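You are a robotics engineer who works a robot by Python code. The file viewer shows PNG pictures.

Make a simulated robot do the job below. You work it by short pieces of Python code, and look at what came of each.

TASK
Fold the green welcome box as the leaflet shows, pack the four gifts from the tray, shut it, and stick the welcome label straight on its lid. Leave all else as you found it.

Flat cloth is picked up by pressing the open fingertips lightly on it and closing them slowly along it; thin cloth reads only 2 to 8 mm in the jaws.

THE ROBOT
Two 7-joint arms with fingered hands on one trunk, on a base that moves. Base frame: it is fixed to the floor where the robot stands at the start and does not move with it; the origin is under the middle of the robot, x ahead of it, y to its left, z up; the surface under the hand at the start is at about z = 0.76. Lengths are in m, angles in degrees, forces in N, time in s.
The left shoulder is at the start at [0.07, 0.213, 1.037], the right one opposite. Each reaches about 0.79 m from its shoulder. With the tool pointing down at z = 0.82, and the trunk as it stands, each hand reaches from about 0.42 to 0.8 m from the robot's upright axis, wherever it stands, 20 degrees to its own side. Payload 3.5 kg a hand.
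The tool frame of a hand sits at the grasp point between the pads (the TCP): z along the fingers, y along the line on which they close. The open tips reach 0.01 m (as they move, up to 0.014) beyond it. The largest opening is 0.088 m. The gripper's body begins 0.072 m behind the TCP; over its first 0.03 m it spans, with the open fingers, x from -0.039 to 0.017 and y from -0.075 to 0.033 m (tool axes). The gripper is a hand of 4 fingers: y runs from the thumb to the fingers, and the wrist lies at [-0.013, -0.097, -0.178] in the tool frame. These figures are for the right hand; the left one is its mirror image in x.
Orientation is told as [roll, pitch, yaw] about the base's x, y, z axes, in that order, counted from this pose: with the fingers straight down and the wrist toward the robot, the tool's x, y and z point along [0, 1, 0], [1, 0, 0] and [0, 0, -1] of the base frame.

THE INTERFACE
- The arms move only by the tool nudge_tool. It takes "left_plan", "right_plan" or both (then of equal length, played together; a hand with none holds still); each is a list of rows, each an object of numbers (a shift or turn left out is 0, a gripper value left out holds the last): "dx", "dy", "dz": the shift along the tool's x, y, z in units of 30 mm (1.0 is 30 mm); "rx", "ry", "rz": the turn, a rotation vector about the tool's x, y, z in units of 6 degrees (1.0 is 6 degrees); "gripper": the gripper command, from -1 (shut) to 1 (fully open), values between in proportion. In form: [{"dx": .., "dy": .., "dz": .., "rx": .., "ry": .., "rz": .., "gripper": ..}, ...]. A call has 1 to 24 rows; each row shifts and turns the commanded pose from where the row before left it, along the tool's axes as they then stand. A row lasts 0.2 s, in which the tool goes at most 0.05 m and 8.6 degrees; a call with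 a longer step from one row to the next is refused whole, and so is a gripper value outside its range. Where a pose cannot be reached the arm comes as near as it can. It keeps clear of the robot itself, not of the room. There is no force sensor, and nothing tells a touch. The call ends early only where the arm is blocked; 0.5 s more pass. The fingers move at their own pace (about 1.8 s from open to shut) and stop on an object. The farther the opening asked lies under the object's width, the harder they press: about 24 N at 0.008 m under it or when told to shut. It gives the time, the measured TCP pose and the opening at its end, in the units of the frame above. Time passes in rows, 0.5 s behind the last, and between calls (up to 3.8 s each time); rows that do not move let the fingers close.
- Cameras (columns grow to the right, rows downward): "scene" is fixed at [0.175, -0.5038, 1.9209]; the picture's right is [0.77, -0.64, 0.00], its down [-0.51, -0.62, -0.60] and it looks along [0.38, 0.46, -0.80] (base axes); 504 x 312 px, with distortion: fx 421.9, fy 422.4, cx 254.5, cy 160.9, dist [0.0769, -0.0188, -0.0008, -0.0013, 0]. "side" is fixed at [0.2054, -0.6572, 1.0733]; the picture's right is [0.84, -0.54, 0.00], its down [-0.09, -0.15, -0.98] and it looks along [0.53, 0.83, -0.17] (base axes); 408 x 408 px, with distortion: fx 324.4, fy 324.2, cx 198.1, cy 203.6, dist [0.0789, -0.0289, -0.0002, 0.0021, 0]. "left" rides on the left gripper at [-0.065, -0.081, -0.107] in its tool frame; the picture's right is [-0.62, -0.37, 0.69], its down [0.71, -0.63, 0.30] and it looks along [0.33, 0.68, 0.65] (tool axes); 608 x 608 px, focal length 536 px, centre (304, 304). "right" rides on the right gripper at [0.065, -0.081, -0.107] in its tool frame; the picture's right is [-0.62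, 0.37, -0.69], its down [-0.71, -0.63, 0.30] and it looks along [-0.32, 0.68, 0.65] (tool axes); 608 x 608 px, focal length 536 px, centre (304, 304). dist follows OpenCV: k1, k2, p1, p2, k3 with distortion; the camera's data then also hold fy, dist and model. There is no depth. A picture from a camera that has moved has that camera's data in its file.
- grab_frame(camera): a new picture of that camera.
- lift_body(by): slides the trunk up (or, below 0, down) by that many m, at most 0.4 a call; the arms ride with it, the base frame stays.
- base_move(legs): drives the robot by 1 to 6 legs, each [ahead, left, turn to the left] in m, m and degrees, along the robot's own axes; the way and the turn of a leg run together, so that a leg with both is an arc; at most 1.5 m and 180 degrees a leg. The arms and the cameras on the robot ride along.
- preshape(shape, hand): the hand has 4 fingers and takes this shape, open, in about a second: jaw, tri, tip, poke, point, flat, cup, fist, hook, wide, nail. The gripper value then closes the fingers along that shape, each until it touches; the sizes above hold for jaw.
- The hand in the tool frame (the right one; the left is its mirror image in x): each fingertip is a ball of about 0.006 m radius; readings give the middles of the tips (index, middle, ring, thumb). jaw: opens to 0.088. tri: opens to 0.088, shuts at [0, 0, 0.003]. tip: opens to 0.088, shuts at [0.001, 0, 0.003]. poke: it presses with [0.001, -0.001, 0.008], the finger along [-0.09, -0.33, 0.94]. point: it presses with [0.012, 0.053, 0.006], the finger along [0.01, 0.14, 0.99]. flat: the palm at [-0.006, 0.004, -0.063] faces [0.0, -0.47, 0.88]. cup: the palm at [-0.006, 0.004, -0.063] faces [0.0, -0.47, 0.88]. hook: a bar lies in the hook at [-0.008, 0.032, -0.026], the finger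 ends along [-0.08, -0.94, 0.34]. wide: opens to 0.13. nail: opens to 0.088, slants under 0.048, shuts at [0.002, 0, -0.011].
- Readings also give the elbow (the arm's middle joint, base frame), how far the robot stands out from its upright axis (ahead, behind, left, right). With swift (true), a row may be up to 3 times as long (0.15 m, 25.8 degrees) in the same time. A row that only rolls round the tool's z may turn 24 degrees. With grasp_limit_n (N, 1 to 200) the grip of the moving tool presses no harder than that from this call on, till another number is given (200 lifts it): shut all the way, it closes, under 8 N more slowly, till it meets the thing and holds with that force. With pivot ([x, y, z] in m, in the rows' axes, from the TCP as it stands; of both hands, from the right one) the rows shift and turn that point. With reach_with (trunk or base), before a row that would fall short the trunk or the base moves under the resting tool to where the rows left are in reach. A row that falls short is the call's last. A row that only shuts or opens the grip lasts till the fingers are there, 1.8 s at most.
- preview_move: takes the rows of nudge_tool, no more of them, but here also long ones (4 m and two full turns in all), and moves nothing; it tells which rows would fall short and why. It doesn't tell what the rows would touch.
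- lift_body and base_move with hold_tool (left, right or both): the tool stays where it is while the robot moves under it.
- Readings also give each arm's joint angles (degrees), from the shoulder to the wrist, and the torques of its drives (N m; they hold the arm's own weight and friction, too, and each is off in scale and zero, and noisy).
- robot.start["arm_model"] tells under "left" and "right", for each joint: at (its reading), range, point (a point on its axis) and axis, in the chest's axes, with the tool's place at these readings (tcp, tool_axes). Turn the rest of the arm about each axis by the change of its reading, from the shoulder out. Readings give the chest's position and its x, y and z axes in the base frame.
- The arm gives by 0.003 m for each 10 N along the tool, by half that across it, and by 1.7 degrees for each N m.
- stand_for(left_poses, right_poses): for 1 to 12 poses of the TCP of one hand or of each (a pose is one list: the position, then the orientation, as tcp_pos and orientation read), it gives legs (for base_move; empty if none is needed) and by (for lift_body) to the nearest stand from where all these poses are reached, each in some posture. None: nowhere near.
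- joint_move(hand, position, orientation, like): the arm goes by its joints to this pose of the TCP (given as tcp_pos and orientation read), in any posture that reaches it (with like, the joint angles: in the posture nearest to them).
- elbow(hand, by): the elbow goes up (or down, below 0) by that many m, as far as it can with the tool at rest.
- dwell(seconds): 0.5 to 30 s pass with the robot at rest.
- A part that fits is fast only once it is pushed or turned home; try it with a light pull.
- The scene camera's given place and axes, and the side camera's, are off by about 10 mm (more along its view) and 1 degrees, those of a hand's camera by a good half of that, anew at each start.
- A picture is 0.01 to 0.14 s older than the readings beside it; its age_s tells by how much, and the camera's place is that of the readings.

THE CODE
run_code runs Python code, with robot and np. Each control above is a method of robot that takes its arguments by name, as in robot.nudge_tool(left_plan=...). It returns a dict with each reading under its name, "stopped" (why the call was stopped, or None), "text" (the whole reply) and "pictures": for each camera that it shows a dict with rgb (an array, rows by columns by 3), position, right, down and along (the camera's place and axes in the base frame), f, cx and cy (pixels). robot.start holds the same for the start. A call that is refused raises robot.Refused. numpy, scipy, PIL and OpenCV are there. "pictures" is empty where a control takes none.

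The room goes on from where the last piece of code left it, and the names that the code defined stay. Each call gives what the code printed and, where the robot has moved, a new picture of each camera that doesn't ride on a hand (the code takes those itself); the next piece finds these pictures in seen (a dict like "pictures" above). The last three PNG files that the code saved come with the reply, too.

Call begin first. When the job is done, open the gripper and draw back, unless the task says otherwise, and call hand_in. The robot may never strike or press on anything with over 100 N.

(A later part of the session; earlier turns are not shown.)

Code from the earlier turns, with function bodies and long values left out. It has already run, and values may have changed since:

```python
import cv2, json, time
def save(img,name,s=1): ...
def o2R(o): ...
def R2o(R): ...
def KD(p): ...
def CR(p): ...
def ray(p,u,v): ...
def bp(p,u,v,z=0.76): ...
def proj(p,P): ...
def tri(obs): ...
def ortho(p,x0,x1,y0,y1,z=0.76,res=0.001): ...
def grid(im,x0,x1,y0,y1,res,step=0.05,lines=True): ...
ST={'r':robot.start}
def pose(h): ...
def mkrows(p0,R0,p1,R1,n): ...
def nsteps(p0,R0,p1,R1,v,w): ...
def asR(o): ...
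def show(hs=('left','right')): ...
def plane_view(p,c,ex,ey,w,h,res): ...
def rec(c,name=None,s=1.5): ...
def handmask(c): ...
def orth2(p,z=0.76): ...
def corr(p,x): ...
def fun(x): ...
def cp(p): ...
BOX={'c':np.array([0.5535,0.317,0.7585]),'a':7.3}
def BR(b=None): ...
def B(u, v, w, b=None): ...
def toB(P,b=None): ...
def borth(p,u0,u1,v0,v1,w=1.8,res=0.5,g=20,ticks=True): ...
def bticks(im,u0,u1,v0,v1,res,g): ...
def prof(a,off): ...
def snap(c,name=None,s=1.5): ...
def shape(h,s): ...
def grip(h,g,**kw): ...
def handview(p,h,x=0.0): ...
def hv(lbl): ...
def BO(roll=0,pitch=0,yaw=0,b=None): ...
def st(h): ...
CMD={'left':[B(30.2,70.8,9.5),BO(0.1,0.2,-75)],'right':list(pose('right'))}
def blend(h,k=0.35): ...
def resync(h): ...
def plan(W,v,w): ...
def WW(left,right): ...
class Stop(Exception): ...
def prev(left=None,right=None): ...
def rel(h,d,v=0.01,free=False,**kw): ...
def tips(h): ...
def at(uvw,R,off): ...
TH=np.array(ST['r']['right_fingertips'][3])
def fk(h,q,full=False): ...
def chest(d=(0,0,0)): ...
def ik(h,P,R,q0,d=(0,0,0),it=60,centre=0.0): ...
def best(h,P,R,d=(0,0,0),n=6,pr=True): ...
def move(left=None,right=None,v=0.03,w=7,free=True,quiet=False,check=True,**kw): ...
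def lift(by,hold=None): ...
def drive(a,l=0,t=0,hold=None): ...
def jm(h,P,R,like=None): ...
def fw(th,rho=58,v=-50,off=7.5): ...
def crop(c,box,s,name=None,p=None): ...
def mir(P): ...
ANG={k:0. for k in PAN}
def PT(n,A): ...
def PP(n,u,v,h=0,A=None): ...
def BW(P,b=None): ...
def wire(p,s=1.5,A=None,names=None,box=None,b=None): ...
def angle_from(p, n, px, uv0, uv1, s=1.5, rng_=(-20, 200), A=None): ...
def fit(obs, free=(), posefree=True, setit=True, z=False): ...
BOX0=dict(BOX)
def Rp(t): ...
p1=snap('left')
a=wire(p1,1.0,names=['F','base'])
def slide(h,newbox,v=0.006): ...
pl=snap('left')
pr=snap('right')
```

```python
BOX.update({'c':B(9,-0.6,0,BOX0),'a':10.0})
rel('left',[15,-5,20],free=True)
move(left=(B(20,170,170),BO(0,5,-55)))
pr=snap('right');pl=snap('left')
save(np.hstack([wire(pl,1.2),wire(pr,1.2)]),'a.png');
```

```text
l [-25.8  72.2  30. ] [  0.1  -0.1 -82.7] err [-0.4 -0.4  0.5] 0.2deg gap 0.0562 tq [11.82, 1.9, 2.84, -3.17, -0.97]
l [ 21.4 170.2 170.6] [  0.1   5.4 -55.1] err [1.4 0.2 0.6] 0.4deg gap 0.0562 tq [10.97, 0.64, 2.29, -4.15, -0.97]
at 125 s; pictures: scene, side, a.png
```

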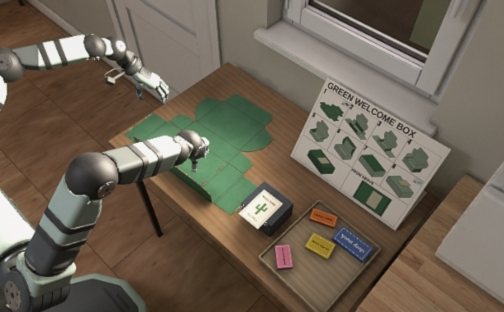

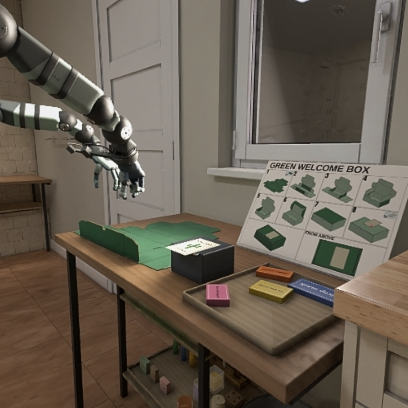

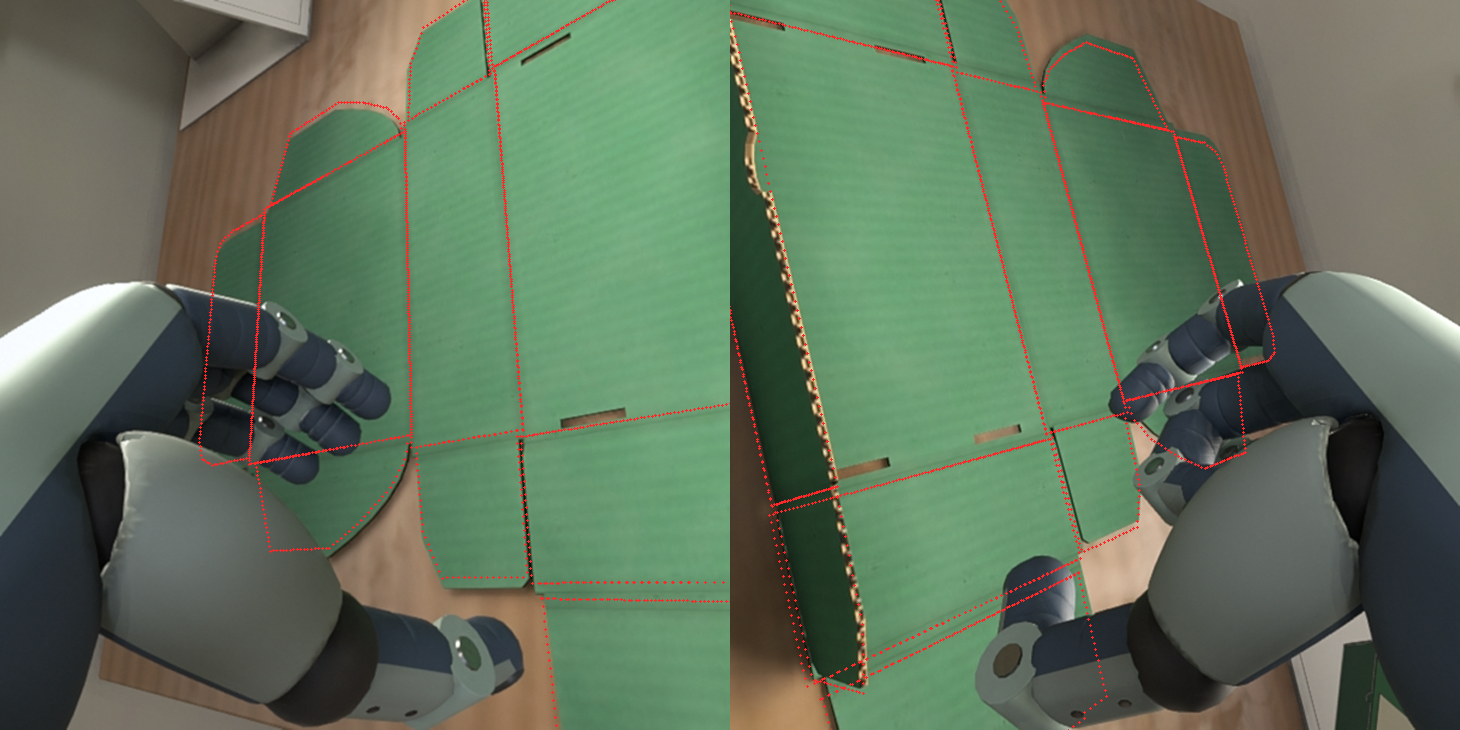

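```python
BOX['c']=B(0.5,3.5,0)
move(left=(B(20,220,170),BO(0,5,-55)))
shape('right','jaw')
move(right=(B(-75,-50,110),BO(0,0,0),-0.3))
move(right=(B(-75,-50,52),None),v=0.012)
grip('right',-1,grasp_limit_n=10);st('right');print(ST['r']['right_finger_gap'])
slide('right',{'c':B(-42,25,0,BOX0),'a':7.3})
grip('right',-0.3);
rel('right',[0,0,60],v=0.02,free=True)
move(right=(B(-60,-130,170),BO(0,10,35)),left=(B(20,170,170),BO(0,10,-45)))
pr=snap('right');pl=snap('left')
save(np.hstack([wire(pl,1.2),wire(pr,1.2)]),'a.png');
```

```text
l [ 19.9 219.  170.8] [  0.    4.8 -55.1] err [-0.1 -1.   0.8] 0.2deg gap 0.0562 tq [11.14, -0.9, 2.46, -4.82, -0.75]
r [-76.5 -50.  109.4] [-0.1  0.1  0.1] err [-1.5  0.  -0.6] 0.2deg gap 0.0298 tq [18.98, 3.96, 0.18, -4.07, 0.17]
r [-74.1 -50.   52.1] [-0.1  0.1  0.1] err [0.9 0.  0.1] 0.1deg gap 0.0298 tq [19.98, 3.68, 0.47, -3.44, 0.13]
r [-74.2 -49.   51.8] [-0.1  0.1  0.2] tips [[4.0, 3.9, 4.1], [-9.8, 5.4, 3.3], [-23.3, 4.1, -0.7], [0.3, -7.4, 3.5]] tq [20.35, 3.16, 0.56, -3.76, 0.15, 0.46, 0.03]
0.0003
r [-128.7  -21.7   50. ] [-0.1  0.1 -3. ] err [-1.5  0.3 -2. ] 0.4deg gap 0.0003 tq [18.15, 3.27, 1.3, -3.53, 0.28]
r [-74.8 -47.1 109.2] [-0.1  0.3 -0.1] err [-0.1  2.8 -2.8] 0.3deg gap 0.031 tq [17.37, 3.9, 1.25, -4.21, 0.29]
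l [ 20.2 170.3 167.4] [  0.1  10.1 -44.8] err [ 0.2  0.3 -2.6] 0.2deg gap 0.0562 tq [10.01, -0.67, 2.76, -4.3, -0.8]
r [ -59.3 -130.7  170.3] [-0.1 10.1 35.2] err [ 0.7 -0.7  0.3] 0.3deg gap 0.031 tq [18.43, 1.38, 1.72, -4.4, -0.64]
at 141 s; pictures: scene, side, a.png
```

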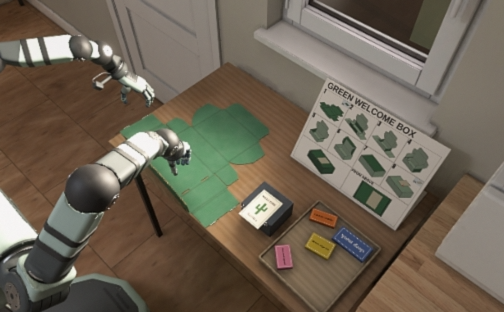

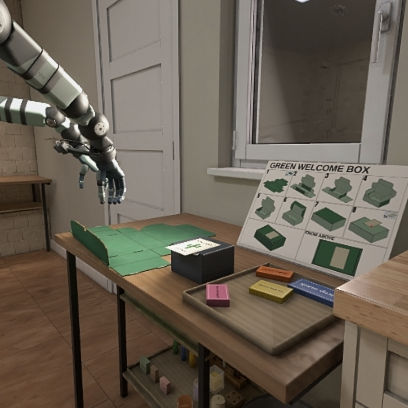

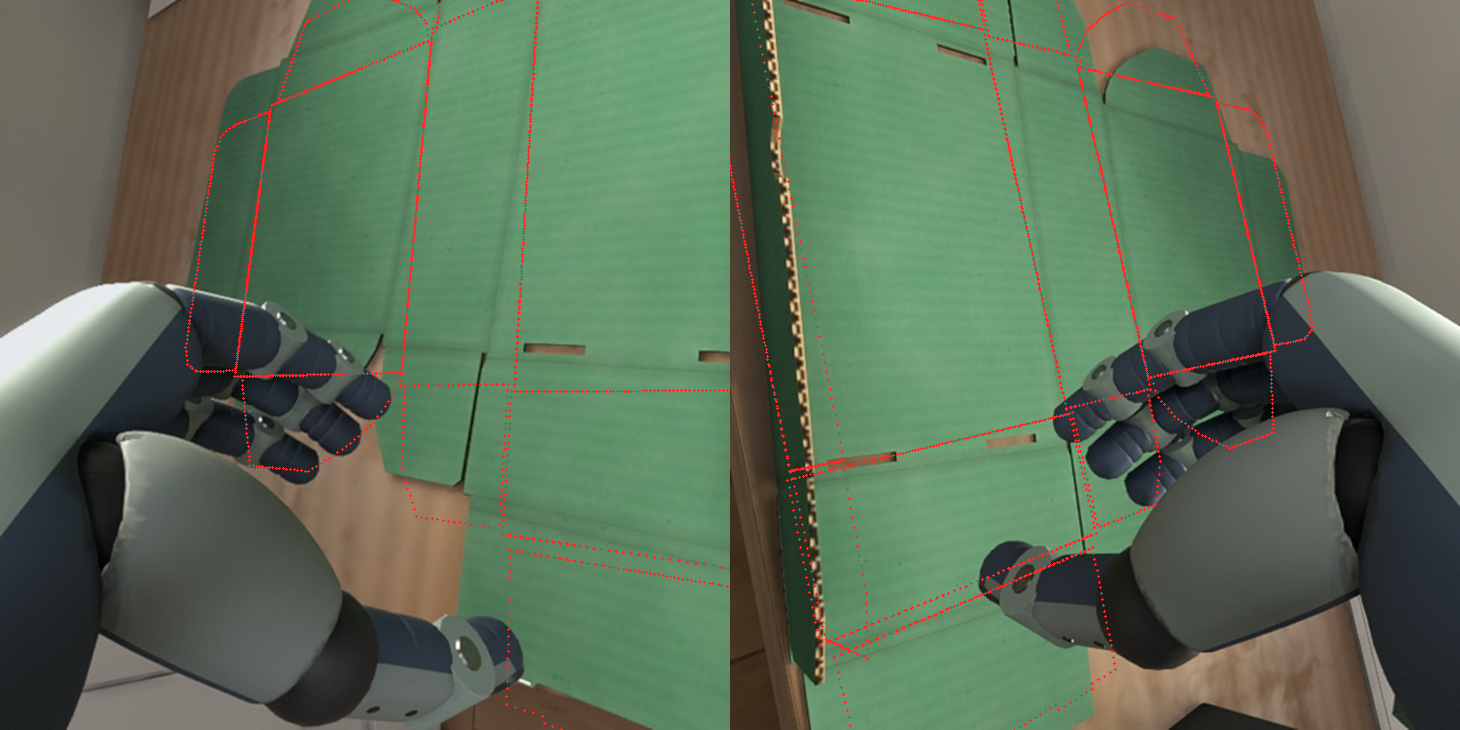

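```python
def sl(p,s,px,u,v): return (p,s,px,'base',(u,v*108.8,1))
fit([sl(pl,1.2,(524,347),54.5,1),sl(pl,1.2,(585,351),24,1),sl(pl,1.2,(699,356),-24,1),sl(pr,1.2,(257,443),24,-1),sl(pr,1.2,(305,438),54.5,-1),sl(pr,1.2,(166,457),-24,-1),sl(pr,1.2,(208,47),24,1),sl(pr,1.2,(256,62),54.5,1),
 (pr,1.2,(78,450),'F',(-143,-100),(-143,100)),(pr,1.2,(58,230),'F',(-143,-100),(-143,100))],free=['F'])
print(toB(BOX['c'],BOX0))
save(np.hstack([wire(pl,1.2),wire(pr,1.2)]),'a.png');
```

```text
shift(box frame) [ 5.5 -9.8  0. ] a 1.8 {'F': np.float64(84.8)} res [-0.2 -0.7 -0.4 -1.4 -0.7 -0.8 -0.6 -0.2  0.4 -1.5 -0.2 -1.7 -1.5  0.7 -1.   0.4 -0.3  0.3]
[-36.5023  15.2492   0.    ]
at 141 s; pictures: a.png
```

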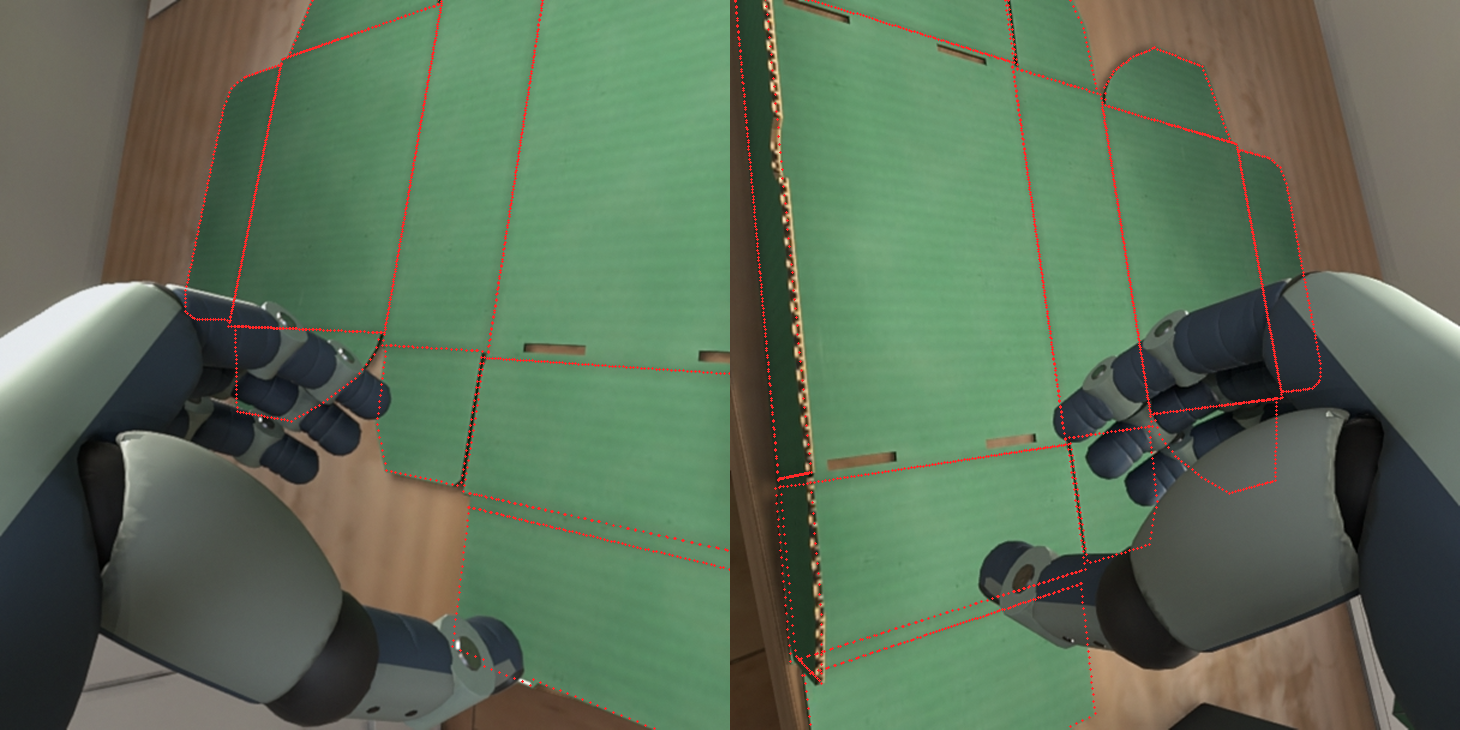

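```python
shape('left','nail')
move(left=(B(0,80,190),BO(0,0,0),0.0),right=(B(0,-60,215),BO(0,-42,88)))
def handview2(p,h):
    t,R=pose(h);im=plane_view(p,t+R@np.array([0,0,-0.02]),R[:,1],-R[:,2],0.12,0.07,0.0001)
    for y in range(-60,61,10):
        for z in range(-50,11,10): cv2.circle(im,(int((60+y)*10),int((z+55)*10)),2,(255,255,0) if (y or z) else (255,0,0),-1)
    return im
p=snap('right');save(handview2(p,'left'),'a.png');print(ST['r']['left_fingertips'])
for d in [(0.08,0.04,0),(0.13,0.04,0)]:
    print(d)
    best('left',B(245,130,8),BO(0,8,-10),d);best('left',B(-110,130,140),BO(0,0,-15),d);best('right',B(-15,-50,5),BO(0,0,80),d);best('right',B(0,-225,5),BO(0,0,20),d)
```

```text
l [  2.8  80.4 191.1] [ 0.   0.  -0.1] err [2.8 0.4 1.1] 0.1deg gap 0.0438 tq [9.3, 2.13, 2.55, -4.47, -0.64]
r [ -2.1 -61.4 216. ] [ -0.1 -42.   87.9] err [-2.1 -1.4  1. ] 0.2deg gap 0.031 tq [23.54, -0.08, 4.12, -2.78, -1.57]
[[-0.0015, 0.0279, -0.0115], [0.0073, -0.003, -0.0393], [0.0204, -0.006, -0.0466], [-0.0009, -0.0275, -0.0114]]
(0.08, 0.04, 0)
   l margin 3 [136.  42.  63. 141.  59.  11. -12.] elbow [0.22 0.7  1.21]
   r margin 41 [117.  24.  33. 103.   3. -14. -83.] elbow [0.38 0.01 1.15]
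   r margin 24 [122.  54.  35. 120.  28.  21. -53.] elbow [ 0.31 -0.13  1.12]
   r margin 24 [134.  18.  -5. 120. -12.  20. -36.] elbow [0.34 0.01 1.22]
   r margin 1 [ -65.  121. -133.  120.   35.   23.  -56.] elbow [ 0.3  -0.14  1.1 ]
(0.13, 0.04, 0)
   l margin 18 [ 96.  -5.  21.  31.  18. -35. -26.] elbow [0.41 0.51 1.05]
   l margin 13 [ 96. -10. -14.  30. -19. -35.  13.] elbow [0.41 0.5  1.05]
   r margin 30 [103.  40.  61. 114.  30.  -3. -93.] elbow [ 0.42 -0.06  1.08]
   r margin 29 [119.  28.  35. 115.   7.  -5. -84.] elbow [ 0.42 -0.01  1.15]
   r margin 14 [105.  70.  61. 130.  45.  29. -57.] elbow [ 0.32 -0.16  1.06]
   r margin 13 [126.  61.  32. 131.  32.  28. -53.] elbow [ 0.33 -0.15  1.12]
   r margin 13 [136.  14. -13. 131. -22.  27. -40.] elbow [0.39 0.03 1.23]
at 145 s; pictures: scene, side, a.png
```

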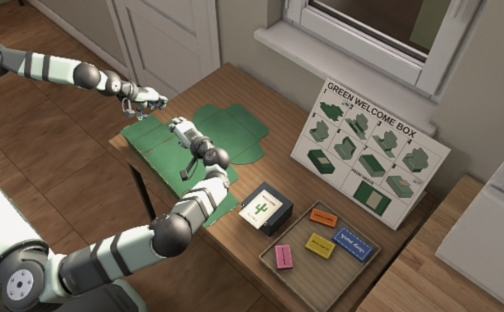

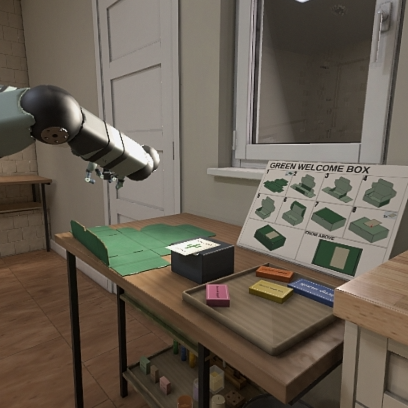

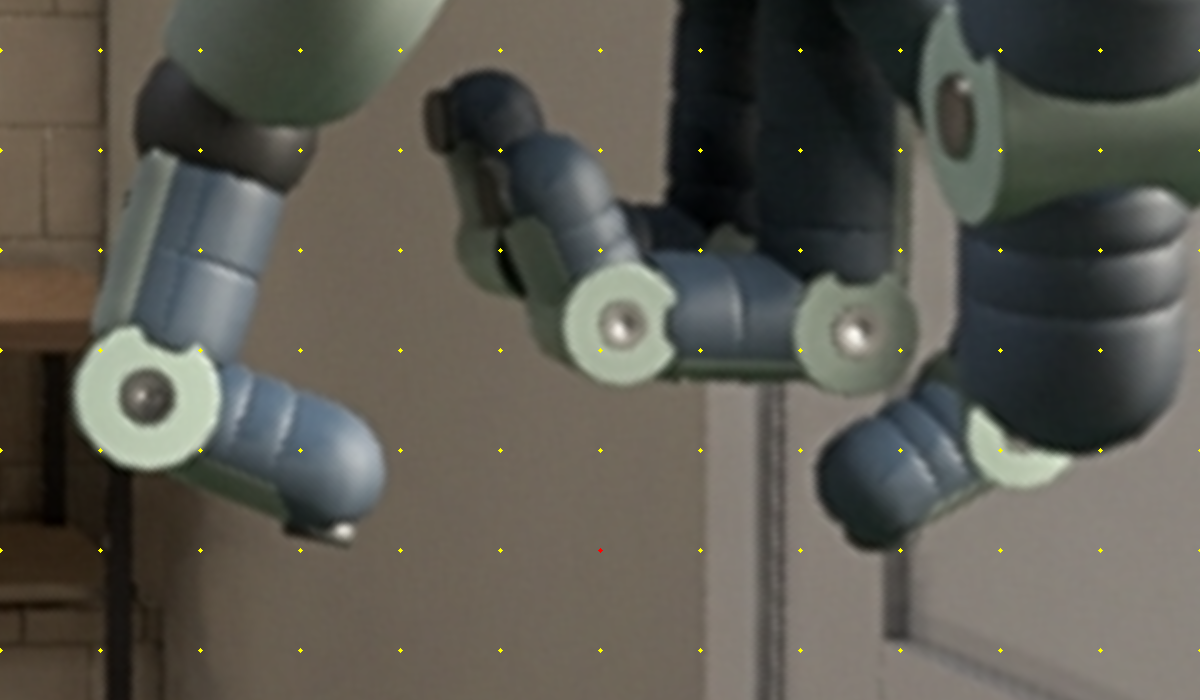

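```python
move(right=(B(-60,-120,170),BO(0,5,20)),left=(B(0,140,170),BO(0,0,-50)))
shape('left','jaw')
drive(0.075,0.02,-2)
def tiltpose(phi,v=-45,w0=45,pitch=None):
    t=np.radians(phi);du,dw=-74.5-74.5-w0*np.cos(np.radians(85)),w0-1
    return (B(74.5+du*np.cos(t)+dw*np.sin(t),v,1-du*np.sin(t)+dw*np.cos(t)),BO(0,-5+0.8*phi if pitch is None else pitch,0))
prev(right=[(B(-80,-45,120),BO(0,-5,0))]+[tiltpose(a) for a in (0,15,30,46)])
prev(left=[(B(100,75,100),BO(0,0,-80)),(B(100,75,0),BO(0,0,-80))])
```

```text
l [ -1.  139.5 170.4] [ -0.1  -0.1 -49.8] err [-1.  -0.5  0.4] 0.2deg gap 0.0438 tq [10.23, -0.91, 3.32, -3.63, -0.91]
r [ -58.5 -118.7  170.5] [-0.1  5.  20. ] err [1.5 1.3 0.5] 0.1deg gap 0.031 tq [16.59, 1.73, 1.9, -4.42, -0.32]
drive [0.0148, 0.2712, 4.5] None []
every row is in reach
right fingertips at the last pose, as now bent (base frame): [[0.531, 0.287, 0.888], [0.532, 0.272, 0.888], [0.535, 0.259, 0.89], [0.495, 0.281, 0.911]]
every row is in reach
left fingertips at the last pose, as now bent (base frame): [[0.617, 0.355, 0.758], [0.631, 0.359, 0.757], [0.645, 0.36, 0.759], [0.602, 0.454, 0.759]]
at 152 s; pictures: scene, side
```

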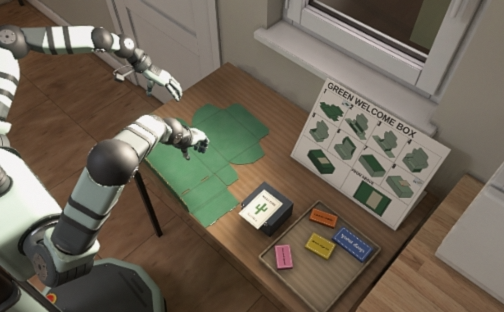

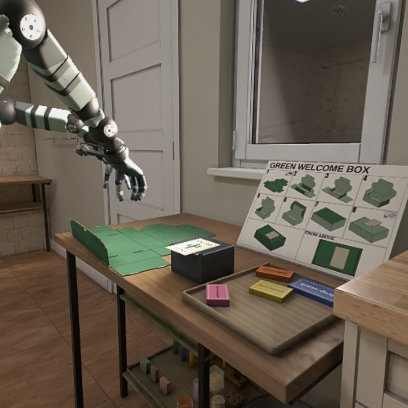

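```python
move(left=[(B(98,72,100),BO(0,0,-85),-0.1),(B(98,72,28),None)],right=[(B(-79,-45,130),BO(0,-5,0),-0.3),(B(-79,-45,100),None)])
move(left=(B(98,72,0),None),v=0.006,free=False)
pr=snap('right');pl=snap('left')
save(np.hstack([wire(pl,1.2),wire(pr,1.2)]),'a.png');
```

```text
l [97.2 68.9 29.7] [  0.1  -0.2 -85. ] err [-0.8 -3.1  1.7] 0.2deg gap 0.0384 tq [12.11, 1.69, 2.26, -4.23, -0.94]
r [-80.3 -44.  100.4] [-0.1 -5.  -0.1] err [-1.3  1.   0.4] 0.2deg gap 0.031 tq [13.75, 4.85, 0.99, -2.84, 0.68]
l [99.3 71.3 13.9] [  0.6  -0.1 -85.1] err [ 1.3 -0.7 13.9] 0.6deg gap 0.0403 tq [4.38, 0.81, -2.12, -0.3, 1.03]
at 157 s; pictures: scene, side, a.png
```

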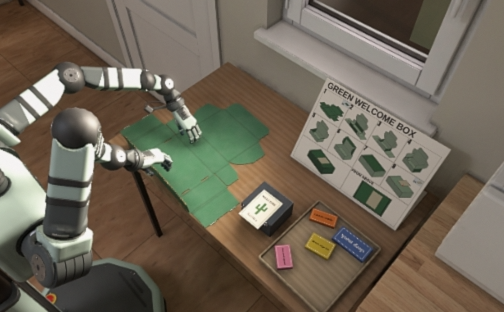

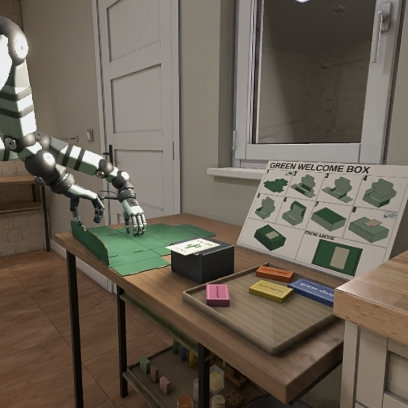

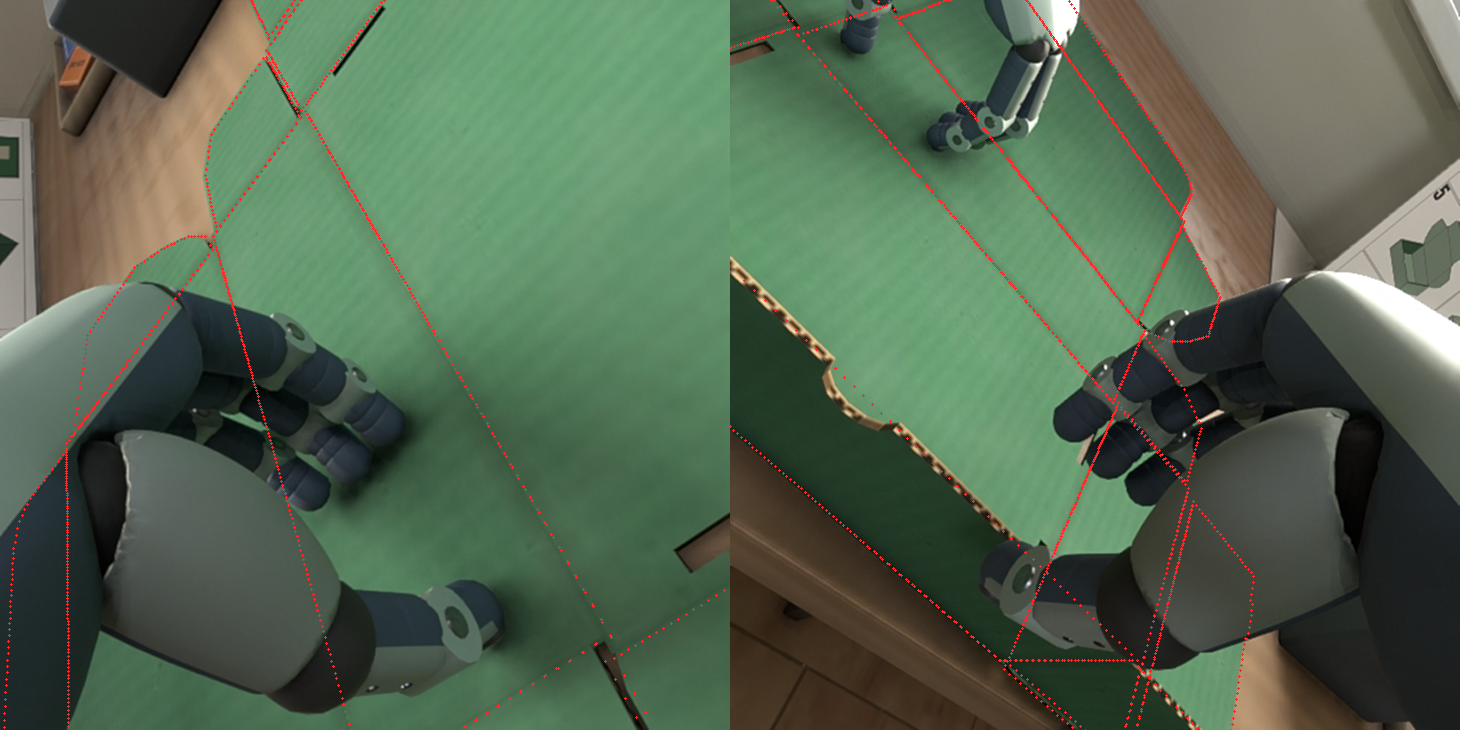

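```python
move(right=tiltpose(0,w0=50),v=0.012)
grip('right',-1,grasp_limit_n=15)
move(right=[tiltpose(a,w0=50) for a in (6,12,18,24)],v=0.008,free=False)
a=crop('side',(30,150,230,290),4);st('left')
move(right=[tiltpose(a,w0=50) for a in (30,36,42,48)],v=0.008,free=False)
b=crop('side',(30,150,230,290),4);st('left');save(np.hstack([a,b]),'a.png')
```

```text
r [-78.2 -43.8  50.3] [ 0.  -5.1 -0.1] err [0.7 1.2 0.3] 0.2deg gap 0.031 tq [15.4, 4.03, 1.41, -1.46, 0.66]
r [-47.4 -46.8 107.6] [ 0.2 14.1  0.3] err [-1.7 -1.8 -0.5] 0.3deg gap 0.0001 tq [19.88, 3.23, 2.04, -3.86, 0.98]
l [100.2  71.4  15.2] [  0.7  -0.4 -84.9] tips [[-5.3, 26.1, 2.9], [10.0, 26.3, 2.6], [23.5, 26.8, 0.1], [1.2, -27.7, 2.7]] tq [4.18, 0.35, -2.35, 0.02, 1.0, 0.6, -0.28]
r [  6.4 -47.1 149. ] [ 0.5 33.3  0.7] err [-1.9 -2.1  1.2] 0.6deg gap 0.0001 tq [23.15, 3.35, 1.46, -4.68, -0.04]
l [100.7  70.3  14.7] [  0.8  -0.3 -84.9] tips [[-4.7, 25.4, 3.5], [10.0, 26.3, 2.6], [23.5, 26.8, 0.1], [0.6, -27.5, 3.1]] tq [3.46, 1.69, -2.39, 0.2, 1.17, 0.35, -0.24]
at 167 s; pictures: scene, side, a.png
```

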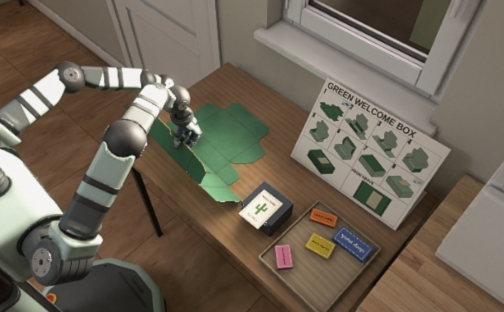

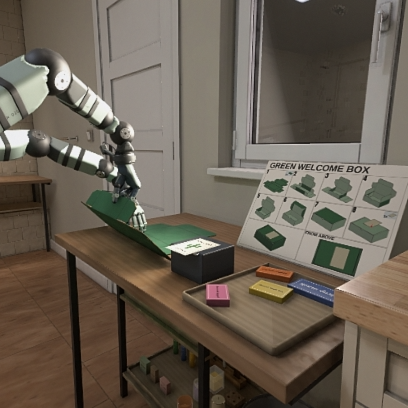

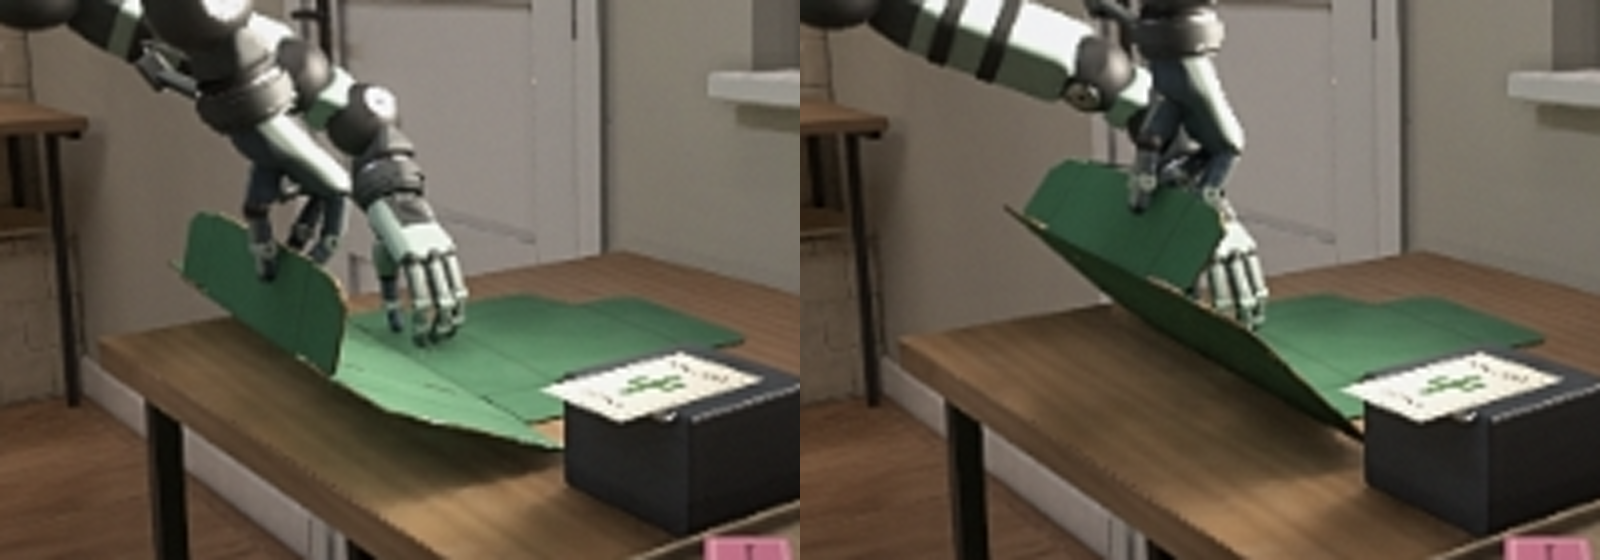

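```python
move(right=[tiltpose(a,w0=50) for a in (53,)],v=0.008,free=False);st('left')
move(right=[tiltpose(a,w0=50) for a in (46,40,34,28,22)],v=0.008,free=False)
rel('left',[0,0,25],v=0.01,free=True)
move(left=(B(100,160,170),BO(0,0,-50)))
move(right=[tiltpose(a,w0=50) for a in (16,10,5,0)],v=0.008,free=False)
a=crop('side',(30,150,230,290),4)
grip('right',-0.3);rel('right',[0,0,60],v=0.02,free=True)
b=crop('side',(30,150,230,290),4);save(np.hstack([a,b]),'b.png')
move(right=(B(-50,-120,160),BO(0,10,35)))
ANG['K']=18
pr=snap('right');pl=snap('left')
save(np.hstack([wire(pl,1.2),wire(pr,1.2)]),'a.png');
```

```text
r [ 20.4 -47.  153.6] [ 0.2 37.4  0.3] err [-1.  -2.   0.6] 0.2deg gap 0.0001 tq [23.13, 3.78, 1.06, -5.02, 0.14]
l [100.4  69.4  14. ] [  0.7   0.1 -84.9] tips [[-5.4, 25.3, 3.6], [10.0, 26.3, 2.6], [23.5, 26.8, 0.1], [0.1, -26.4, 1.8]] tq [4.35, 1.22, -2.11, 0.83, 1.12, 0.29, -0.1]
r [-52.4 -46.7 106.7] [ 0.3 12.7  0.2] err [-3.  -1.7  2.8] 0.3deg gap 0.0001 tq [18.04, 3.19, 1.97, -2.92, 0.49]
l [98.4 70.6 24.8] [  0.1  -0.  -84.9] err [ 0.4 -1.4 -0.2] 0.1deg gap 0.0384 tq [11.55, 1.3, 2.21, -4.46, -0.95]
l [ 97.5 159.4 168. ] [ -0.3   0.  -50.1] err [-2.5 -0.6 -2. ] 0.3deg gap 0.0391 tq [10.14, -0.84, 3.09, -4.34, -1.0]
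r [-78.6 -44.4  51.2] [ 0.1 -4.7  0.3] err [0.3 0.6 1.2] 0.4deg gap 0.0001 tq [13.15, 2.99, 1.33, -1.48, 0.44]
r [-79.8 -45.  111.6] [ 0.2 -4.9  0.2] err [-1.   0.   1.6] 0.3deg gap 0.031 tq [13.84, 3.85, 1.87, -3.23, 0.64]
r [ -52.1 -119.   160. ] [ 0.3 10.  35.2] err [-2.1  1.   0. ] 0.3deg gap 0.031 tq [15.17, 0.1, 2.6, -3.47, -0.58]
at 182 s; pictures: scene, side, b.png, a.png
```

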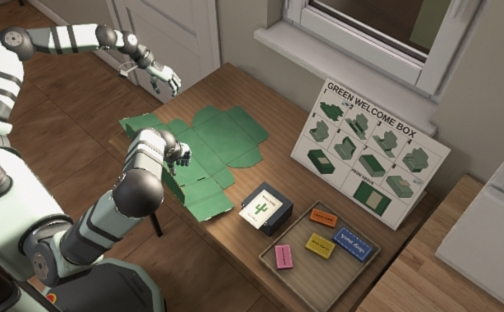

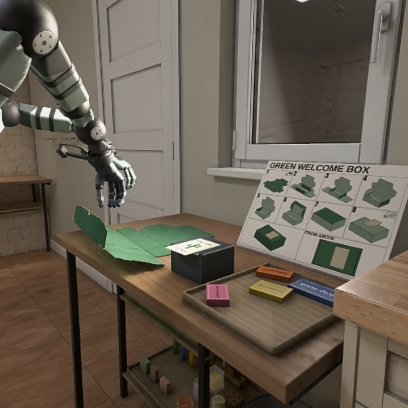

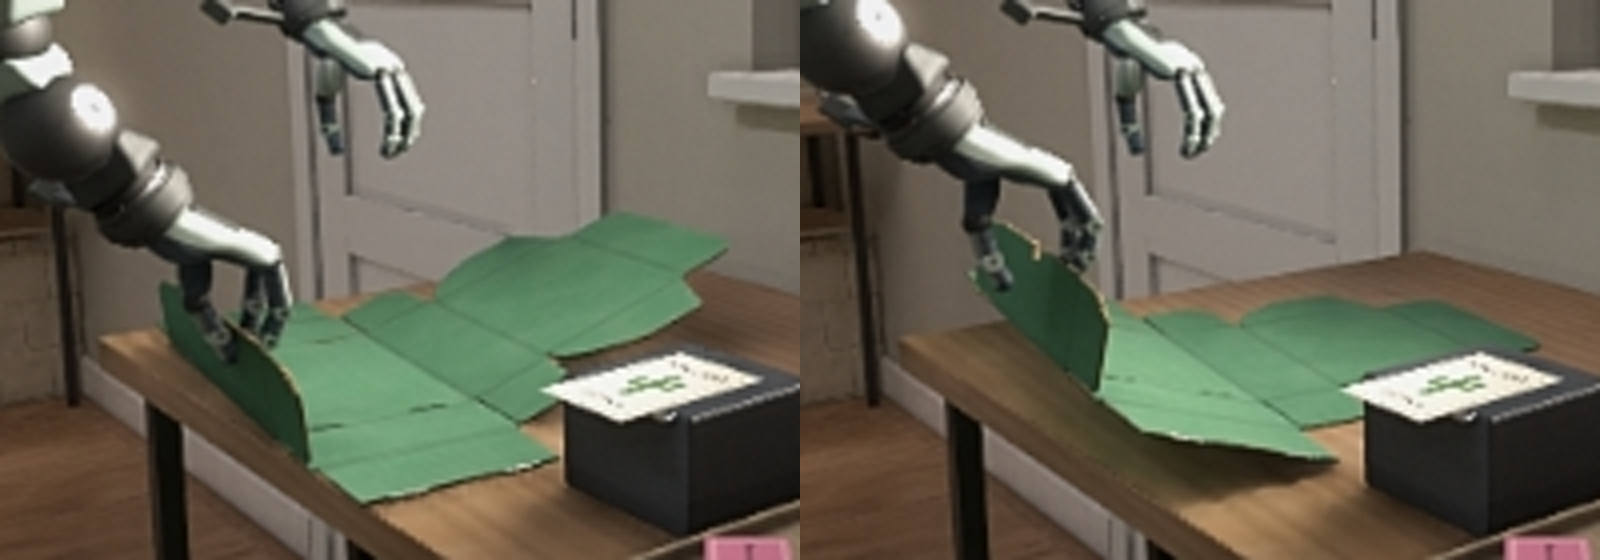

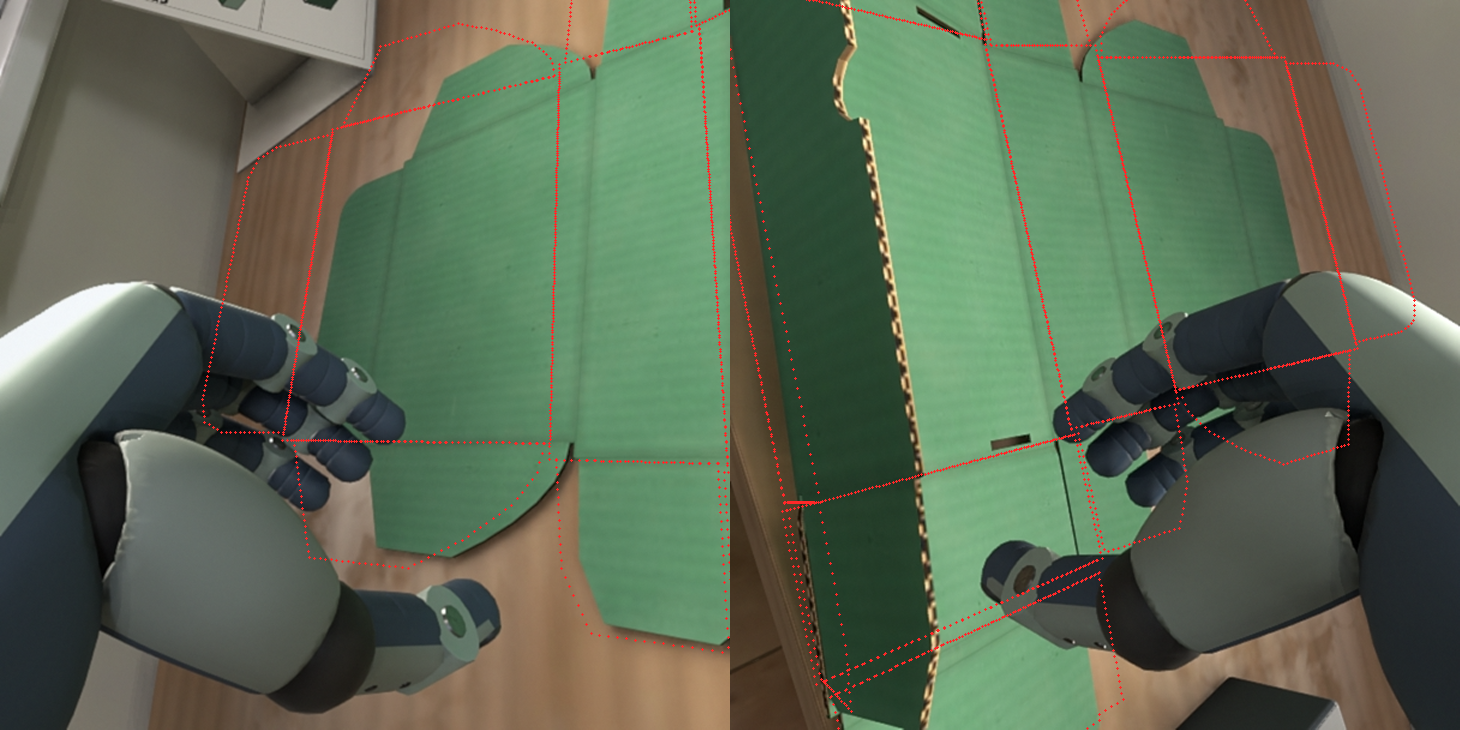

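```python
move(right=[(B(0,-55,130),BO(0,0,80),0.4),(B(0,-55,60),None)],v=0.02)
move(right=(B(-5,-55,1),None),v=0.006,free=False)
pr=snap('right');pl=snap('left')
save(np.hstack([wire(pl,1.2),wire(pr,1.2)]),'a.png');
```

```text
r [  0.4 -56.2  58.6] [ 0.2  0.1 79.8] err [ 0.4 -1.2 -1.4] 0.3deg gap 0.0596 tq [21.69, 0.83, 3.86, -2.76, -1.14]
r [ -2.1 -53.2  13.4] [-0.6 -0.5 79.8] err [ 2.9  1.8 12.4] 0.9deg gap 0.0594 tq [5.92, -1.2, -1.63, 0.1, 2.77]
at 187 s; pictures: scene, side, a.png
```

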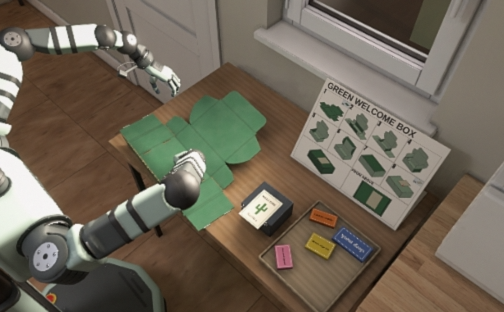

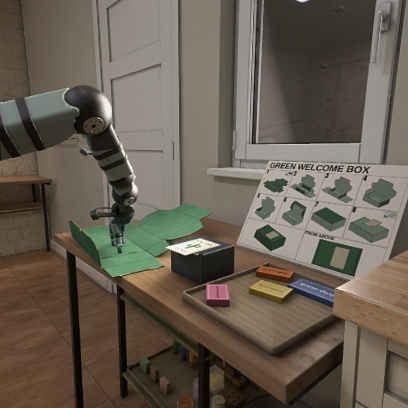

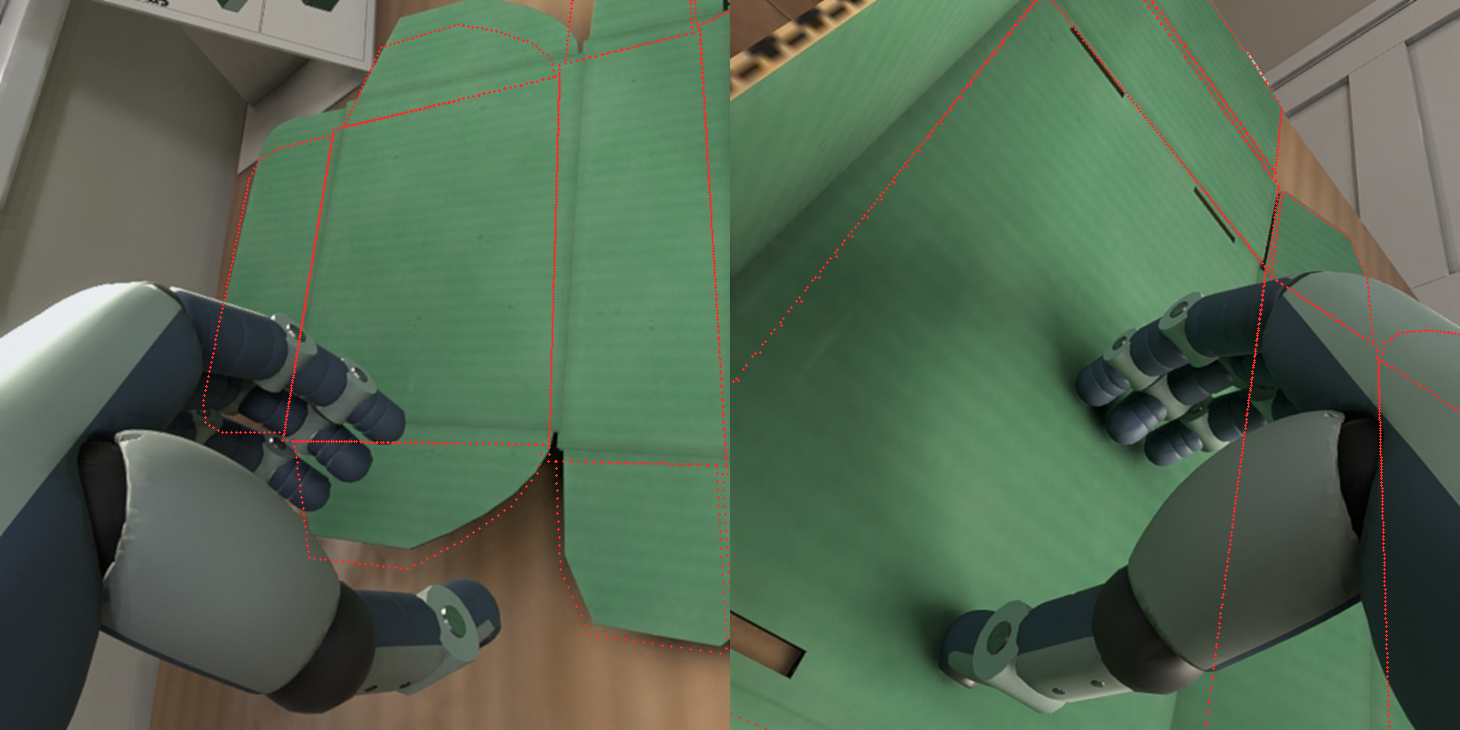

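```python
rel('right',[0,0,4])
fit([(pr,1.2,(75,653),'base',(-24,-106.5,1)),(pr,1.2,(343,29),'base',(-54.5,110,1)),(pr,1.2,(505,241),'base',(54.5,110,1)),(pr,1.2,(535,266),'base',(76,113,1)),
 (pl,1.2,(412,548),'DL',(207,164.5,1)),(pl,1.2,(400,17),'DR',(261,-164.5,1)),(pl,1.2,(347,101),'lid',(288.5,-104.5,1)),(pl,1.2,(556,432),'lid',(145,104.5,1)),(pl,1.2,(594,623),'eKL',(126,182,1))],free=['K','lid'])
def KA(k,l,d=0): 
    A=dict(ANG);A['K']=k;A['lid']=l;A['DL']=d;return A
shape('left','nail');grip('left',0.0)
IL=np.array(ST['r']['left_fingertips'][0]);print(IL)
def kp(k,l,u=258,v=135,h=-8,pitch=0,yaw=-15): return at(PP('DL',u,v,h,KA(k,l)),BO(0,pitch,yaw),IL)
path=[kp(20,0,290,h=30,pitch=5),kp(20,0,290,h=-12,pitch=5),kp(20,0,258,h=-12,pitch=5),kp(50,15),kp(90,22),kp(110,25)]
for p_ in path: print(toB(p_[0]).round())
prev(left=path)
```

```text
r [ -4.  -54.6  12.8] [-0.5 -0.4 79.8] err [1.  0.4 7.8] 0.7deg gap 0.06 tq [9.96, -1.11, -0.27, -0.46, 1.62]
shift(box frame) [-9.8  1.4  0. ] a -0.9 {'K': np.float64(17.0), 'lid': np.float64(2.9)} res [ 0.7  0.5 -0.2 -2.7  1.2 -1.3 -1.4  2.9 -0.5  1.5  0.5 -0.3  1.  -0.5  1.  -0.3 -1.2 -0.6]
[-0.0001  0.0284 -0.0115]
[238. 143.  94.]
[253. 143.  54.]
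[223. 143.  44.]
[147. 142. 143.]
[ 12. 142. 168.]
[-52. 142. 141.]
left hand would fall short: row 1, 2 (row 1: the arm is stretched; short by 0.012 m and 2.0 degrees; another posture of the arm reaches the last pose; with reach_with the robot looks for a place from which the rows are in reach)
left fingertips at the last pose, as now bent (base frame): [[0.483, 0.465, 0.912], [0.455, 0.48, 0.941], [0.456, 0.494, 0.947], [0.428, 0.48, 0.913]]
at 191 s; pictures: scene, side
```

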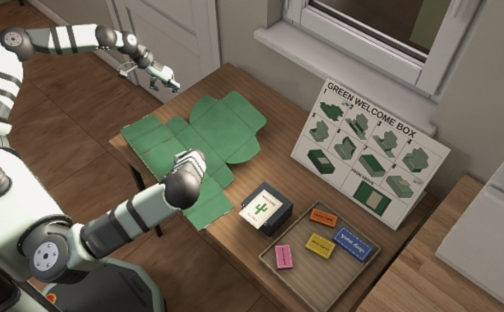

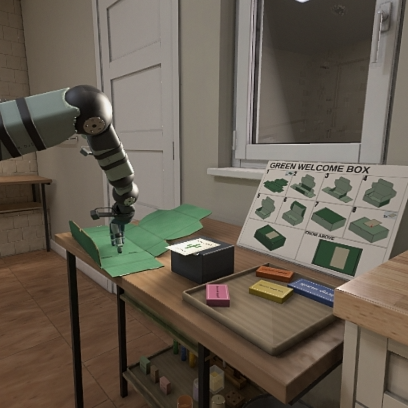

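```python
shape('left','jaw');grip('left',-0.2)
cr=[CMD['right'][0].copy(),CMD['right'][1].copy()]
drive(0.03,0.0,-9,hold='right');st('right');st('left')
FL=np.array(ST['r']['left_fingertips'][0]);print(FL)
def kp(k,l,u=260,v=122,h=-8,pitch=15,yaw=-15): return at(PP('DL',u,v,h,KA(k,l)),BO(0,pitch,yaw),FL)
path=[kp(17,3,296,h=30),kp(17,3,290,h=-14),kp(17,3,264,h=-14),kp(50,15),kp(80,22),kp(115,25)]
prev(left=path)
```

```text
drive [0.0464, 0.2684, -4.4] None []
r [ 10.1 -55.   12.6] [-0.2 -0.7 82.9] tips [[5.5, 34.7, 3.3], [-8.9, 34.8, 2.4], [-22.4, 37.5, 0.5], [0.3, -38.9, 2.3]] tq [11.66, -0.54, 0.15, -0.76, 1.66, 0.38, -0.19]
l [160.6  68.5 169.2] [ -0.2   0.  -56.4] tips [[-5.0, 24.0, 3.0], [8.8, 24.0, 3.6], [23.0, 24.3, 0.2], [-0.3, -24.7, 3.3]] tq [10.54, 0.17, 3.19, -4.02, -0.99, 0.02, 0.14]
[-0.005  0.024  0.003]
every row is in reach
left fingertips at the last pose, as now bent (base frame): [[0.468, 0.451, 0.903], [0.472, 0.465, 0.903], [0.476, 0.478, 0.906], [0.424, 0.469, 0.915]]
at 195 s; pictures: scene, side
```

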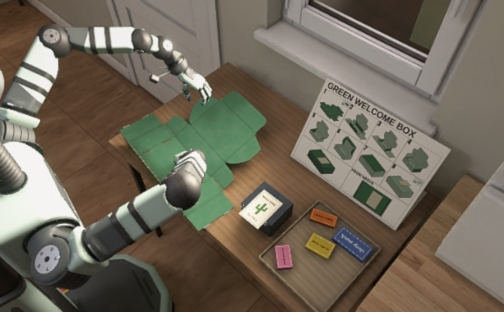

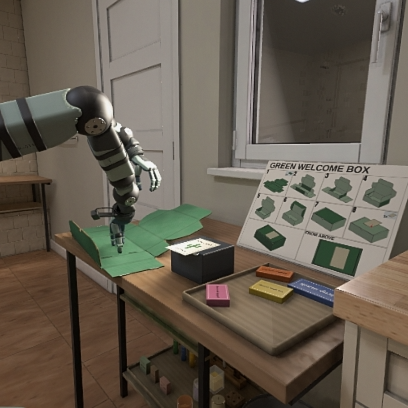

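```python
CMD['right'][0]=CMD['right'][0]+np.array([0,0,-0.007])
def kp(k,l,u=258,v=124,h=-8,pitch=15,yaw=-5): return at(PP('DL',u,v,h,KA(k,l)),BO(0,pitch,yaw),FL)
move(left=[(B(215,135,150),BO(0,15,-5)),kp(17,3,296,h=30)])
move(left=[kp(17,3,288,h=-13),kp(17,3,262,h=-13)],v=0.008)
pl=snap('left');save(np.hstack([wire(pl,1.2),crop('scene',(130,60,290,220),4.556)[:730]]) if False else wire(pl,1.2),'a.png');crop('side',(60,120,240,280),4,'b.png');
```

```text
l [250.9 132.5 108.4] [ 0.1 15.4 -4.8] err [-0.7  1.6 -2.2] 0.4deg gap 0.0349 tq [12.5, 1.33, -0.75, -6.59, -0.53]
l [232.7 130.   58.9] [ 0.  15.3 -4.7] err [-1.7 -0.9  0.3] 0.4deg gap 0.0348 tq [12.37, 1.27, 1.15, -4.63, -0.33]
at 201 s; pictures: scene, side, a.png, b.png
```

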